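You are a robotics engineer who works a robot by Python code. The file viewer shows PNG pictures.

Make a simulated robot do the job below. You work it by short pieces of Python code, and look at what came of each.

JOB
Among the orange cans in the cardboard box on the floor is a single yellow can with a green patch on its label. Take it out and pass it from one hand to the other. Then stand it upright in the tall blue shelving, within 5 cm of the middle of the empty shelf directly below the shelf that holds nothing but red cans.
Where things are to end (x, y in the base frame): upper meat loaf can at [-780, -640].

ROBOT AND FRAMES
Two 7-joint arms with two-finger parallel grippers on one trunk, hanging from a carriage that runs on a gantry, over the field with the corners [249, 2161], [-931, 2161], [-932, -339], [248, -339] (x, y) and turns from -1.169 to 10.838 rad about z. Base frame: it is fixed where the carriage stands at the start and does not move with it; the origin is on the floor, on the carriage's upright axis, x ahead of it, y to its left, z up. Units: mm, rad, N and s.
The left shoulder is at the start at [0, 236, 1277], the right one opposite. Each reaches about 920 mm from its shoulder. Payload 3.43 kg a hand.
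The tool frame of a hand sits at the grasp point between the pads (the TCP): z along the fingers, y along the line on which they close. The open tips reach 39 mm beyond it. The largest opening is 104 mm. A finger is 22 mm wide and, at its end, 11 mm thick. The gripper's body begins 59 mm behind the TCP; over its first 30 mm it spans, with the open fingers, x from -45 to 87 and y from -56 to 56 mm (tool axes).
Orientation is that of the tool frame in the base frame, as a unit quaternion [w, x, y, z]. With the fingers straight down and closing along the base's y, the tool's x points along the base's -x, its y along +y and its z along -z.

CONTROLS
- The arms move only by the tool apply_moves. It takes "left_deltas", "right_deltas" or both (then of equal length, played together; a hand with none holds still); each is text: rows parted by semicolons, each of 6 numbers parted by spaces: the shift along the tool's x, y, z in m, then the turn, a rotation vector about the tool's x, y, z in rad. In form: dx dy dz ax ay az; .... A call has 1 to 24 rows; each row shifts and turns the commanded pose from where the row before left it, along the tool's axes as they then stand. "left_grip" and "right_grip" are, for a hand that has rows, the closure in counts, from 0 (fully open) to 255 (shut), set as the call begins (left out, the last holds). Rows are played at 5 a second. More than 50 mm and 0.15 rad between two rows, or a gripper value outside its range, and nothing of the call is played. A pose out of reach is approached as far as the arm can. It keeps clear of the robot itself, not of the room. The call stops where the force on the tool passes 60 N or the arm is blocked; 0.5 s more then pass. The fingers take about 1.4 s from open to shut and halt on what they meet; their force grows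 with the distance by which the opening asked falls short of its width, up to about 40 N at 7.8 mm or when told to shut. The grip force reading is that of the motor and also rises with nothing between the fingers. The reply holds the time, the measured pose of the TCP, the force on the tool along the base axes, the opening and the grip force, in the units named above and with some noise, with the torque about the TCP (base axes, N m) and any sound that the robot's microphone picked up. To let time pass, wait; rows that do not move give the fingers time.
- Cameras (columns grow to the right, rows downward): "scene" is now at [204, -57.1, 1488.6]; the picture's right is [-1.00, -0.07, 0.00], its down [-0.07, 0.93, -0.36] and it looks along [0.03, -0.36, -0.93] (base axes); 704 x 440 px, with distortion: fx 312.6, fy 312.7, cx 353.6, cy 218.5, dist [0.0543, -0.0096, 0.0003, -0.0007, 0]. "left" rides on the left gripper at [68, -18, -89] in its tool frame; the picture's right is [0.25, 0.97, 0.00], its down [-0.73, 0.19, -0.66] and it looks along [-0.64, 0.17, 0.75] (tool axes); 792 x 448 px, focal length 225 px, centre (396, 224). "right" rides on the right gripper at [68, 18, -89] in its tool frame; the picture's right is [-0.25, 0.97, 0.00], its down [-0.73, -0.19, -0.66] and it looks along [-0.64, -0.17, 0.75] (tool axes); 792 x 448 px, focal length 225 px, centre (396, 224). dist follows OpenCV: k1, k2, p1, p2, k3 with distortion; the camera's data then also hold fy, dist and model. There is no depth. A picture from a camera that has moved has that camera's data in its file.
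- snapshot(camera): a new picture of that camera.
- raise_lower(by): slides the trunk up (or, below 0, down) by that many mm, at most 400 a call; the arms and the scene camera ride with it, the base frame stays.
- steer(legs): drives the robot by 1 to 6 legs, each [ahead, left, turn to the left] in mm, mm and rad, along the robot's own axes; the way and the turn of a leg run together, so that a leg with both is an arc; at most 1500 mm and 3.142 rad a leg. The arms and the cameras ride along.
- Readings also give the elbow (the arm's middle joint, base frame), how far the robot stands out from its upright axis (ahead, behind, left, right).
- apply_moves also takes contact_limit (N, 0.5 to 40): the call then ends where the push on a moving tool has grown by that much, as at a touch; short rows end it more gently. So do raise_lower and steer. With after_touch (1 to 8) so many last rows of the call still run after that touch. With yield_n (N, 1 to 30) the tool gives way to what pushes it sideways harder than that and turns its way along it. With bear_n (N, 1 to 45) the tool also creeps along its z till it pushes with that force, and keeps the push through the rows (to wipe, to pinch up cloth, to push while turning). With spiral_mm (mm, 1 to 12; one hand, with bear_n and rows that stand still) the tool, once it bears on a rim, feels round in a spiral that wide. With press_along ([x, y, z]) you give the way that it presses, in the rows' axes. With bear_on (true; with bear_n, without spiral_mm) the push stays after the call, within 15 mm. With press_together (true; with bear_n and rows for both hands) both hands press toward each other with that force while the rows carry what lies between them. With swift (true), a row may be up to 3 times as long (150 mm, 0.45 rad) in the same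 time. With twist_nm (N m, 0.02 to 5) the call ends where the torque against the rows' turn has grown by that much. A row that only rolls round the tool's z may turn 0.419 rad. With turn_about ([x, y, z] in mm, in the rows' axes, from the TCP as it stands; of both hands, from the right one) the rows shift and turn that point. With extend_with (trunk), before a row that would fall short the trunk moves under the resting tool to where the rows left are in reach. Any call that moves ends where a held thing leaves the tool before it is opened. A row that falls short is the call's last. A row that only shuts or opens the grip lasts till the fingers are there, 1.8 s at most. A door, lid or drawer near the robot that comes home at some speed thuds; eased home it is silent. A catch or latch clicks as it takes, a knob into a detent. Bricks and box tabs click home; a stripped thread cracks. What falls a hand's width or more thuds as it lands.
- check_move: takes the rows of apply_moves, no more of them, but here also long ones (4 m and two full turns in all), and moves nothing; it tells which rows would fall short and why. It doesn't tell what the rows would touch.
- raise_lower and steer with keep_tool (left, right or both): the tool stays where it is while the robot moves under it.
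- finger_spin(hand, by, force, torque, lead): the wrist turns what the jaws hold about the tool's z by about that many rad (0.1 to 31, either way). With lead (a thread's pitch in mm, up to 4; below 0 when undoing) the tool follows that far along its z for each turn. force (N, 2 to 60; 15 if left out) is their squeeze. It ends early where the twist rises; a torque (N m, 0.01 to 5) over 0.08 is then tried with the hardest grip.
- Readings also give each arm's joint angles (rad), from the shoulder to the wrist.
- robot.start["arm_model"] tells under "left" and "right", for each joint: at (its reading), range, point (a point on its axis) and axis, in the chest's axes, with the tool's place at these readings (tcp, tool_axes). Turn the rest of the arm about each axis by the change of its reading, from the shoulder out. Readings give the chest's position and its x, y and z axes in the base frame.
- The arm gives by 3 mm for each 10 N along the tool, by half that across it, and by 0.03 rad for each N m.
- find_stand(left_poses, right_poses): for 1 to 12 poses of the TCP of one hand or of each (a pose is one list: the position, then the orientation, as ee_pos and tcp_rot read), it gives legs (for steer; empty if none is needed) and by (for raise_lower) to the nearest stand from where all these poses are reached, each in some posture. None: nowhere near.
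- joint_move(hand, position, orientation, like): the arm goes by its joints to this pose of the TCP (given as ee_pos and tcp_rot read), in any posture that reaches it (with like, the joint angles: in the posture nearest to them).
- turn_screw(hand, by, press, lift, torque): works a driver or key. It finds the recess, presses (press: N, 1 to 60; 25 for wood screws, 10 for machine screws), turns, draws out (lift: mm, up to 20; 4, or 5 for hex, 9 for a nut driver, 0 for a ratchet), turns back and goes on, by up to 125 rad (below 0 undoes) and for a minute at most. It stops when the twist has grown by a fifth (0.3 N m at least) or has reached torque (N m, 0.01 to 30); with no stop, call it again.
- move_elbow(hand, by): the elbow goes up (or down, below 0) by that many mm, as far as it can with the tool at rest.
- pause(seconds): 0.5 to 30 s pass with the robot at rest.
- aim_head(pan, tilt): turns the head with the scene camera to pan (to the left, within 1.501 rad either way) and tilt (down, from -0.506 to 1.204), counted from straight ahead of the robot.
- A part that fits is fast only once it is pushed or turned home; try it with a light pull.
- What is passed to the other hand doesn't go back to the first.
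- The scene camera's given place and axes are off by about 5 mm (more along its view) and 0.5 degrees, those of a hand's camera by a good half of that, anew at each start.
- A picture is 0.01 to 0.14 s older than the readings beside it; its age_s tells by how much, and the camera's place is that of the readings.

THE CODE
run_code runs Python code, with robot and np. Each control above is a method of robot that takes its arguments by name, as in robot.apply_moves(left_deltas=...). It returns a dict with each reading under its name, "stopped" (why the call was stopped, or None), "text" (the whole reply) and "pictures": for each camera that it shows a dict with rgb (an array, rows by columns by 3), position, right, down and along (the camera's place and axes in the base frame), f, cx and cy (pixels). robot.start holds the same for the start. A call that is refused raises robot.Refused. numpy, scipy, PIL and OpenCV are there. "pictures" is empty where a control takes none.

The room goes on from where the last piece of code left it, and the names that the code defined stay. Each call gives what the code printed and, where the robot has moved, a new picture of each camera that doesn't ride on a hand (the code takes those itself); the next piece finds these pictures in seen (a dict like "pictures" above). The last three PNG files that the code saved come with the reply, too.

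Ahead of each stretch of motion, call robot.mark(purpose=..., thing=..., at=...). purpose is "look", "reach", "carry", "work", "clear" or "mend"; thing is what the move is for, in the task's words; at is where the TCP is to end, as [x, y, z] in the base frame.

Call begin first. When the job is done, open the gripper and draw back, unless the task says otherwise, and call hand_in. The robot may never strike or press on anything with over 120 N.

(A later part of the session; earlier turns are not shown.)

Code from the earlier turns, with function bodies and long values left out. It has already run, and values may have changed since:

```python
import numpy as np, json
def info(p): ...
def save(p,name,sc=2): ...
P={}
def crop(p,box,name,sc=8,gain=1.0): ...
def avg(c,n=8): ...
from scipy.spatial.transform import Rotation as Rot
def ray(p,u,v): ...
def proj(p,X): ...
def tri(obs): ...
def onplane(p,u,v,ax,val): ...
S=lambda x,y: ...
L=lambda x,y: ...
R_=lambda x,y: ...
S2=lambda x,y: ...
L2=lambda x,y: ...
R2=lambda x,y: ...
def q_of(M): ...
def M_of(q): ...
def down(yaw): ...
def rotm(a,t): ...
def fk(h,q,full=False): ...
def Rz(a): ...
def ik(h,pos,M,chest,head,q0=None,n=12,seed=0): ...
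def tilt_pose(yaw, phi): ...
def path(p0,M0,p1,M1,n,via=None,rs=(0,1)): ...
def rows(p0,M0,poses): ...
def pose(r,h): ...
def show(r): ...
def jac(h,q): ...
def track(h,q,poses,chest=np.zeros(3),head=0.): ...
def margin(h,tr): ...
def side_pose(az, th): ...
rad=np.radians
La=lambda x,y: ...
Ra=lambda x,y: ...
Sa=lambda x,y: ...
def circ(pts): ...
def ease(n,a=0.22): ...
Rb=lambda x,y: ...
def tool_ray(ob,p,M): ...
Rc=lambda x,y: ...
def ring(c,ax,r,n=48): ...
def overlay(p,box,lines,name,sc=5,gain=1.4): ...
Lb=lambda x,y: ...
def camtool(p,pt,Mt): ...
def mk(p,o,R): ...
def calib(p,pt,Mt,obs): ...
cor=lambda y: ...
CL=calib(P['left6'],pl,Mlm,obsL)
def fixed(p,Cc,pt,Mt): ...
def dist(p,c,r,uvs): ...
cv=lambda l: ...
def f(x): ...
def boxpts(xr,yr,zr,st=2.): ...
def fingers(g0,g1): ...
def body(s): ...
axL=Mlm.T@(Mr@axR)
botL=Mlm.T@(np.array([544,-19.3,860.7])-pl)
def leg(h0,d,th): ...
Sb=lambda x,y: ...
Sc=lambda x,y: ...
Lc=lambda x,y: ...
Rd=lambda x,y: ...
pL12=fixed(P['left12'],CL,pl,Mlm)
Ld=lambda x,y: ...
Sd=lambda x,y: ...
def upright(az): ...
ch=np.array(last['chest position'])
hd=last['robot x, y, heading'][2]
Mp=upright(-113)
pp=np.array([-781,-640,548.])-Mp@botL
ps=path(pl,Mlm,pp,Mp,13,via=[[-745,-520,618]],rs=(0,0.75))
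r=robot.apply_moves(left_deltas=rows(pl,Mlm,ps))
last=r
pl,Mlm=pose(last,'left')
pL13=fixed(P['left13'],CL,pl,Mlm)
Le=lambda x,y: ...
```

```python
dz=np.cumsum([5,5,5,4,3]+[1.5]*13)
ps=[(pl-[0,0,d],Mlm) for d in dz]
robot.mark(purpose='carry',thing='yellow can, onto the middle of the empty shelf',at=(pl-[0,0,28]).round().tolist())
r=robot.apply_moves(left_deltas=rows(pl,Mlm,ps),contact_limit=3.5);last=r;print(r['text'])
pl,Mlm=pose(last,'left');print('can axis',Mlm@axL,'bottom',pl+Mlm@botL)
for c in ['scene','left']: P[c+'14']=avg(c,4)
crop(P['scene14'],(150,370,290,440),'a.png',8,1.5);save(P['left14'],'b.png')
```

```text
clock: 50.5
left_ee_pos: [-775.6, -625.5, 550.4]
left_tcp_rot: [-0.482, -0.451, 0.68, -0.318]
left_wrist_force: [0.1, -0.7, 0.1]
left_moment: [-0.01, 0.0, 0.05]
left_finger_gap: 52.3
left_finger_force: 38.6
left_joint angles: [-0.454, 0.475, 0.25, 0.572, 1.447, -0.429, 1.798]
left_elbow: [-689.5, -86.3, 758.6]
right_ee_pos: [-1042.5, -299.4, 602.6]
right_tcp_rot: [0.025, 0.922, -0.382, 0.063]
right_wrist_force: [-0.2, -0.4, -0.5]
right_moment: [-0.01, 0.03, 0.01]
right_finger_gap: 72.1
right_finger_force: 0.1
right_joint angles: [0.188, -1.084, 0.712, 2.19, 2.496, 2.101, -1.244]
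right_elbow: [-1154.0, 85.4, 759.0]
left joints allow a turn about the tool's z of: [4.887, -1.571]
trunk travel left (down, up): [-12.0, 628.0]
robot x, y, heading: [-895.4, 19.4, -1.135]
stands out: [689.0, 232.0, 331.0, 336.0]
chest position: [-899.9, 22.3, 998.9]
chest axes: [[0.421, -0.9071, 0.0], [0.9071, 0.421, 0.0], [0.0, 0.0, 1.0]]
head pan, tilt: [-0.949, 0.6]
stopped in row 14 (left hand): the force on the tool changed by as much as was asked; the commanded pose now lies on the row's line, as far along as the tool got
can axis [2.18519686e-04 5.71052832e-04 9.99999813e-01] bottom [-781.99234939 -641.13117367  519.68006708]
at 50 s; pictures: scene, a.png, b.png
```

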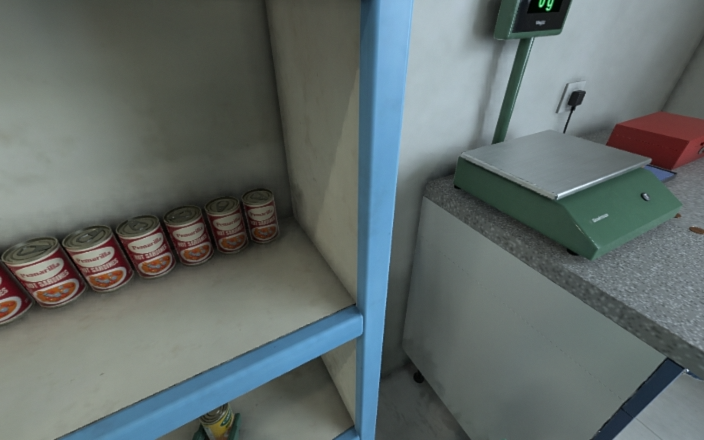

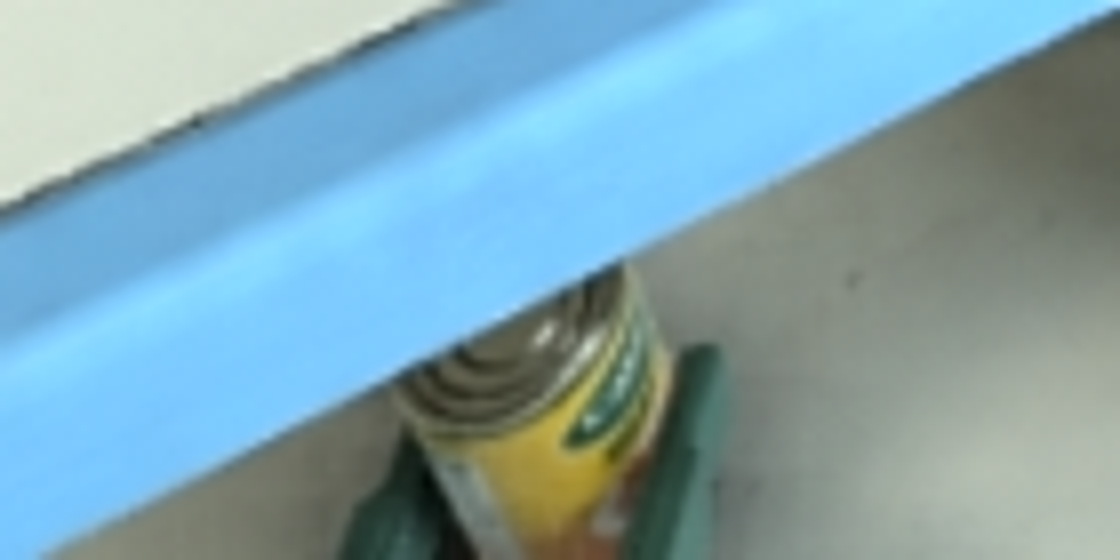

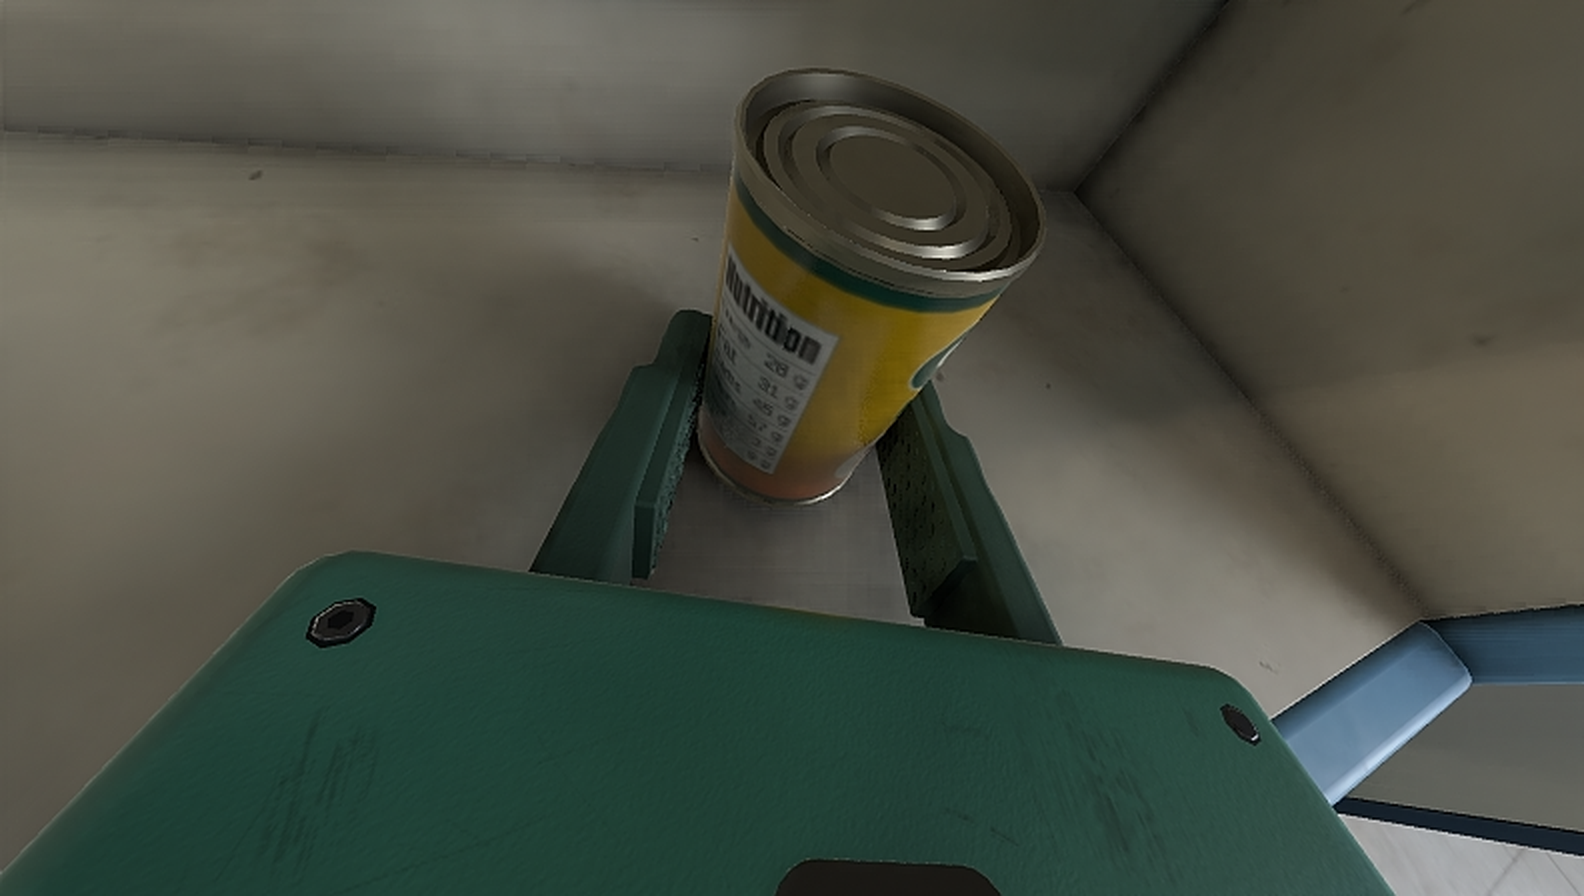

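```python
out=np.array([-700,-390,625.])
ps=path(pl,Mlm,out,Mlm,12,via=[pl-160*Mlm[:,2]]);rw=rows(pl,Mlm,ps)
c=robot.check_move(left_deltas=rw)['text'];print(c)
if c.startswith('every row'):
    robot.mark(purpose='clear',thing='yellow can on the shelf',at=out.tolist())
    r=robot.apply_moves(left_deltas='0 0 0 0 0 0',left_grip=0);print(r['stopped'],r['left_finger_gap'],r['left_wrist_force'],r['text'].splitlines()[-1])
    P['left15']=avg('left',2);save(P['left15'],'a.png',1)
    if not r['stopped'] and r['left_finger_gap']>90:
        r=robot.apply_moves(left_deltas=rw)
    last=r;print(r['text'])
    for c in ['scene','left']: P[c+'16']=avg(c,4)
    pl,Mlm=pose(last,'left');pL16=fixed(P['left16'],CL,pl,Mlm)
    rg=[ring([-780,-640,z],[0,0,1],26.8) for z in(520,607)]
    overlay(pL16,(0,0,792,448),rg,'b.png',2,1.3);overlay(P['scene16'],(150,370,290,440),rg,'c.png',8,1.4)
```

```text
every row is in reach
None 104.1 [0.1, 0.3, -0.1] head pan, tilt: [-0.949, 0.6]
clock: 54.5
left_ee_pos: [-699.3, -389.9, 623.2]
left_tcp_rot: [-0.482, -0.452, 0.68, -0.319]
left_wrist_force: [0.1, -0.4, -0.7]
left_moment: [-0.04, 0.02, -0.03]
left_finger_gap: 104.1
left_finger_force: 0.1
left_joint angles: [-0.237, -0.757, 0.935, 1.405, 1.208, -0.798, 2.251]
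left_elbow: [-693.6, 165.9, 727.0]
right_ee_pos: [-1042.6, -299.4, 602.7]
right_tcp_rot: [0.025, 0.922, -0.382, 0.063]
right_wrist_force: [0.3, 0.1, -0.4]
right_moment: [0.01, 0.0, -0.02]
right_finger_gap: 72.1
right_finger_force: 0.1
right_joint angles: [0.188, -1.084, 0.712, 2.19, 2.496, 2.101, -1.244]
right_elbow: [-1154.0, 85.4, 759.0]
left joints allow a turn about the tool's z of: [5.411, -1.047]
trunk travel left (down, up): [-12.0, 628.0]
robot x, y, heading: [-895.4, 19.4, -1.135]
stands out: [532.0, 232.0, 330.0, 336.0]
chest position: [-900.0, 22.4, 999.0]
chest axes: [[0.421, -0.9071, 0.0], [0.9071, 0.421, 0.0], [0.0, 0.0, 1.0]]
head pan, tilt: [-0.949, 0.6]
at 55 s; pictures: scene, a.png, b.png, c.png
```

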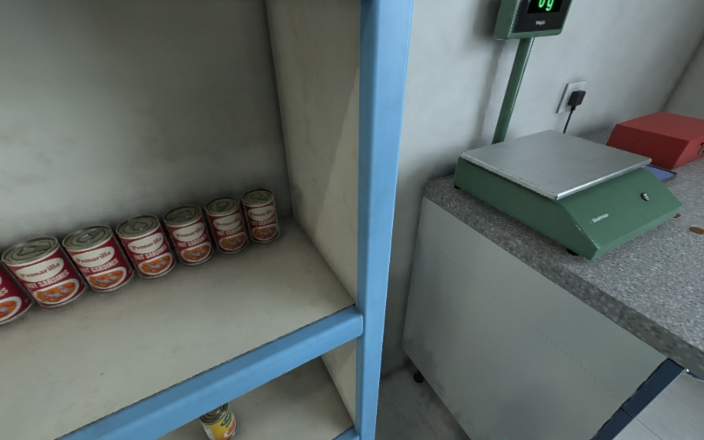

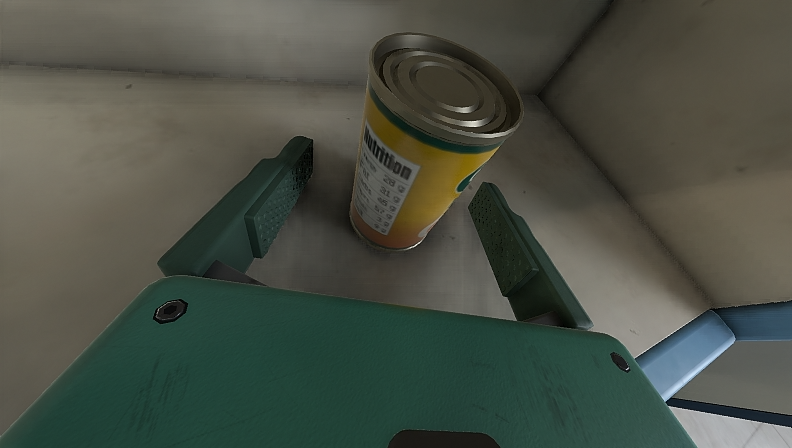

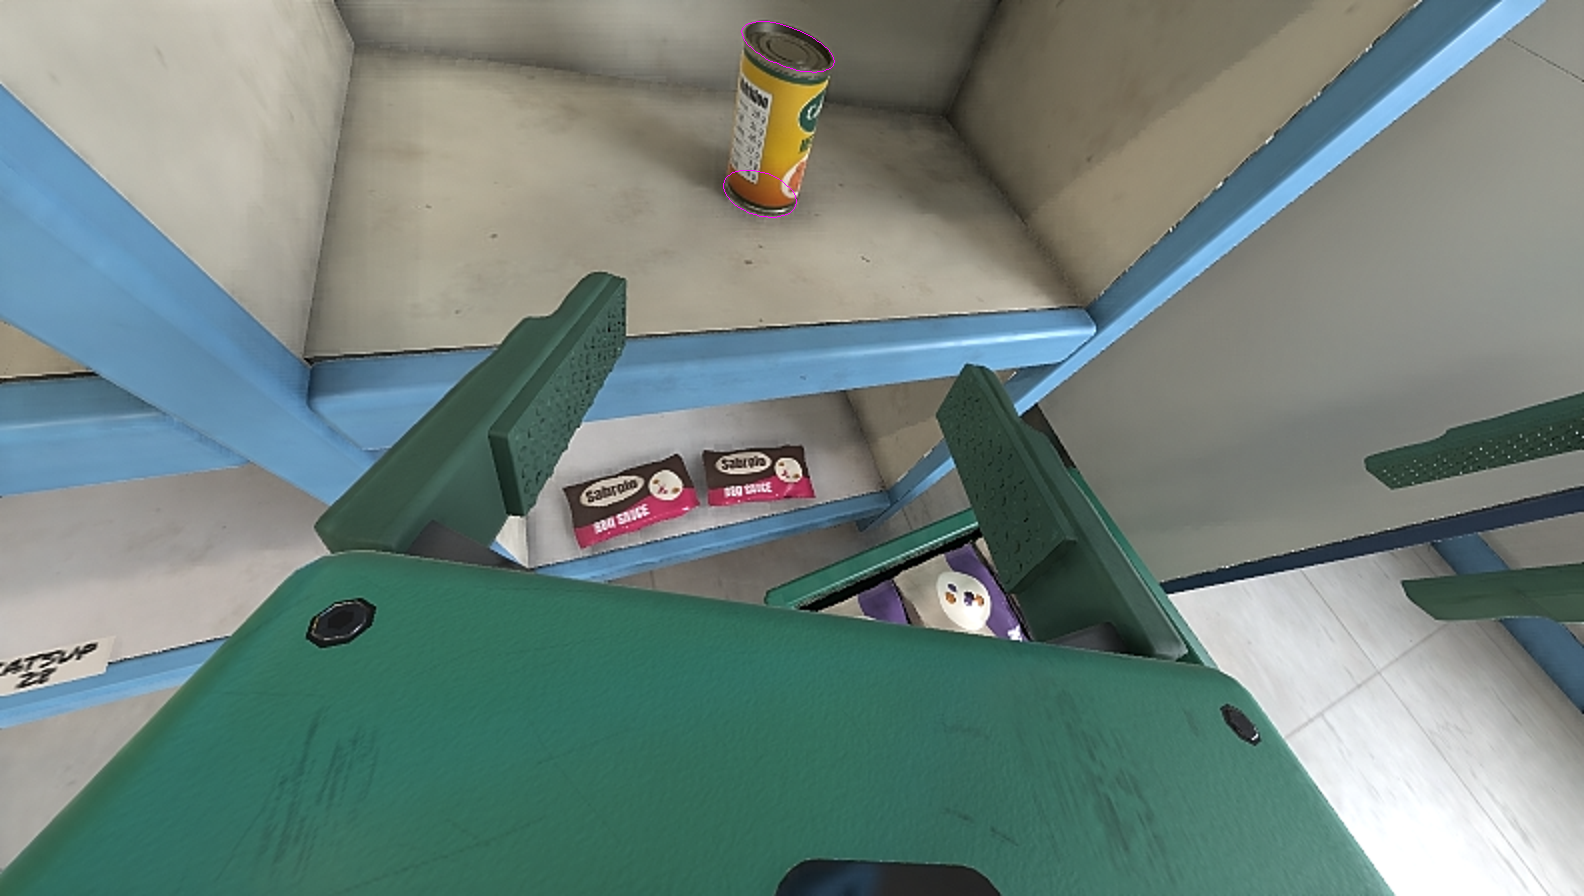

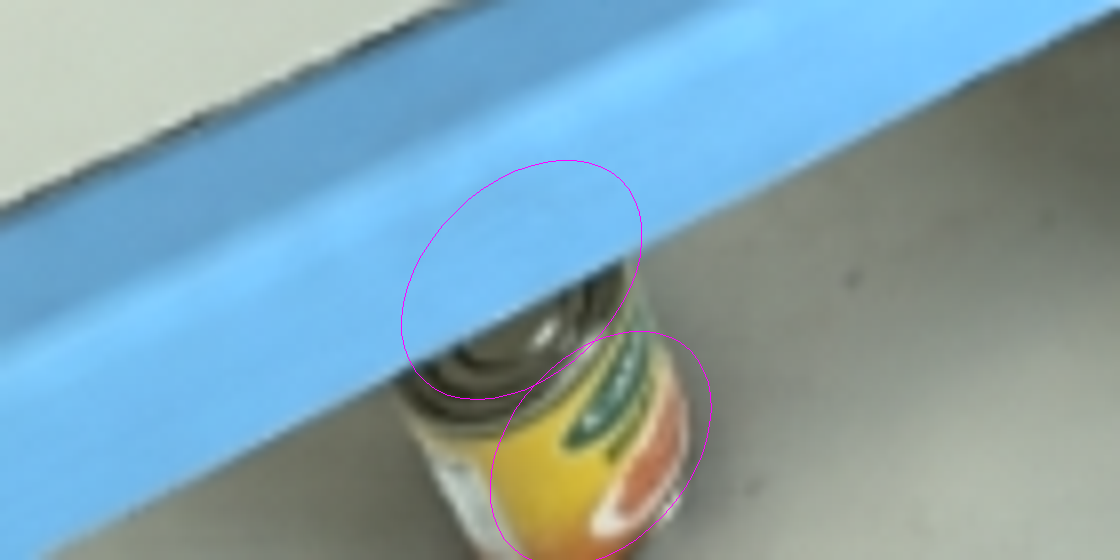

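```python
cs=np.array([onplane(pL16,x/2,y/2,2,520) for x,y in[(355,42),(944,117),(1084,308),(305,359)]]);print(cs,cs.mean(0))
print('can',onplane(pL16,788/2,47/2,2,607))
```

```text
[[ -536.3  -779.1   520. ]
 [-1023.5  -782.4   520. ]
 [-1017.5  -512.6   520. ]
 [ -538.9  -511.9   520. ]] [-779.05 -646.5   520.  ]
can [-779.  -638.7  607. ]
at 55 s; pictures: none, as the robot has not moved
```

Request:
hand_in()

```text
Handed in.
```

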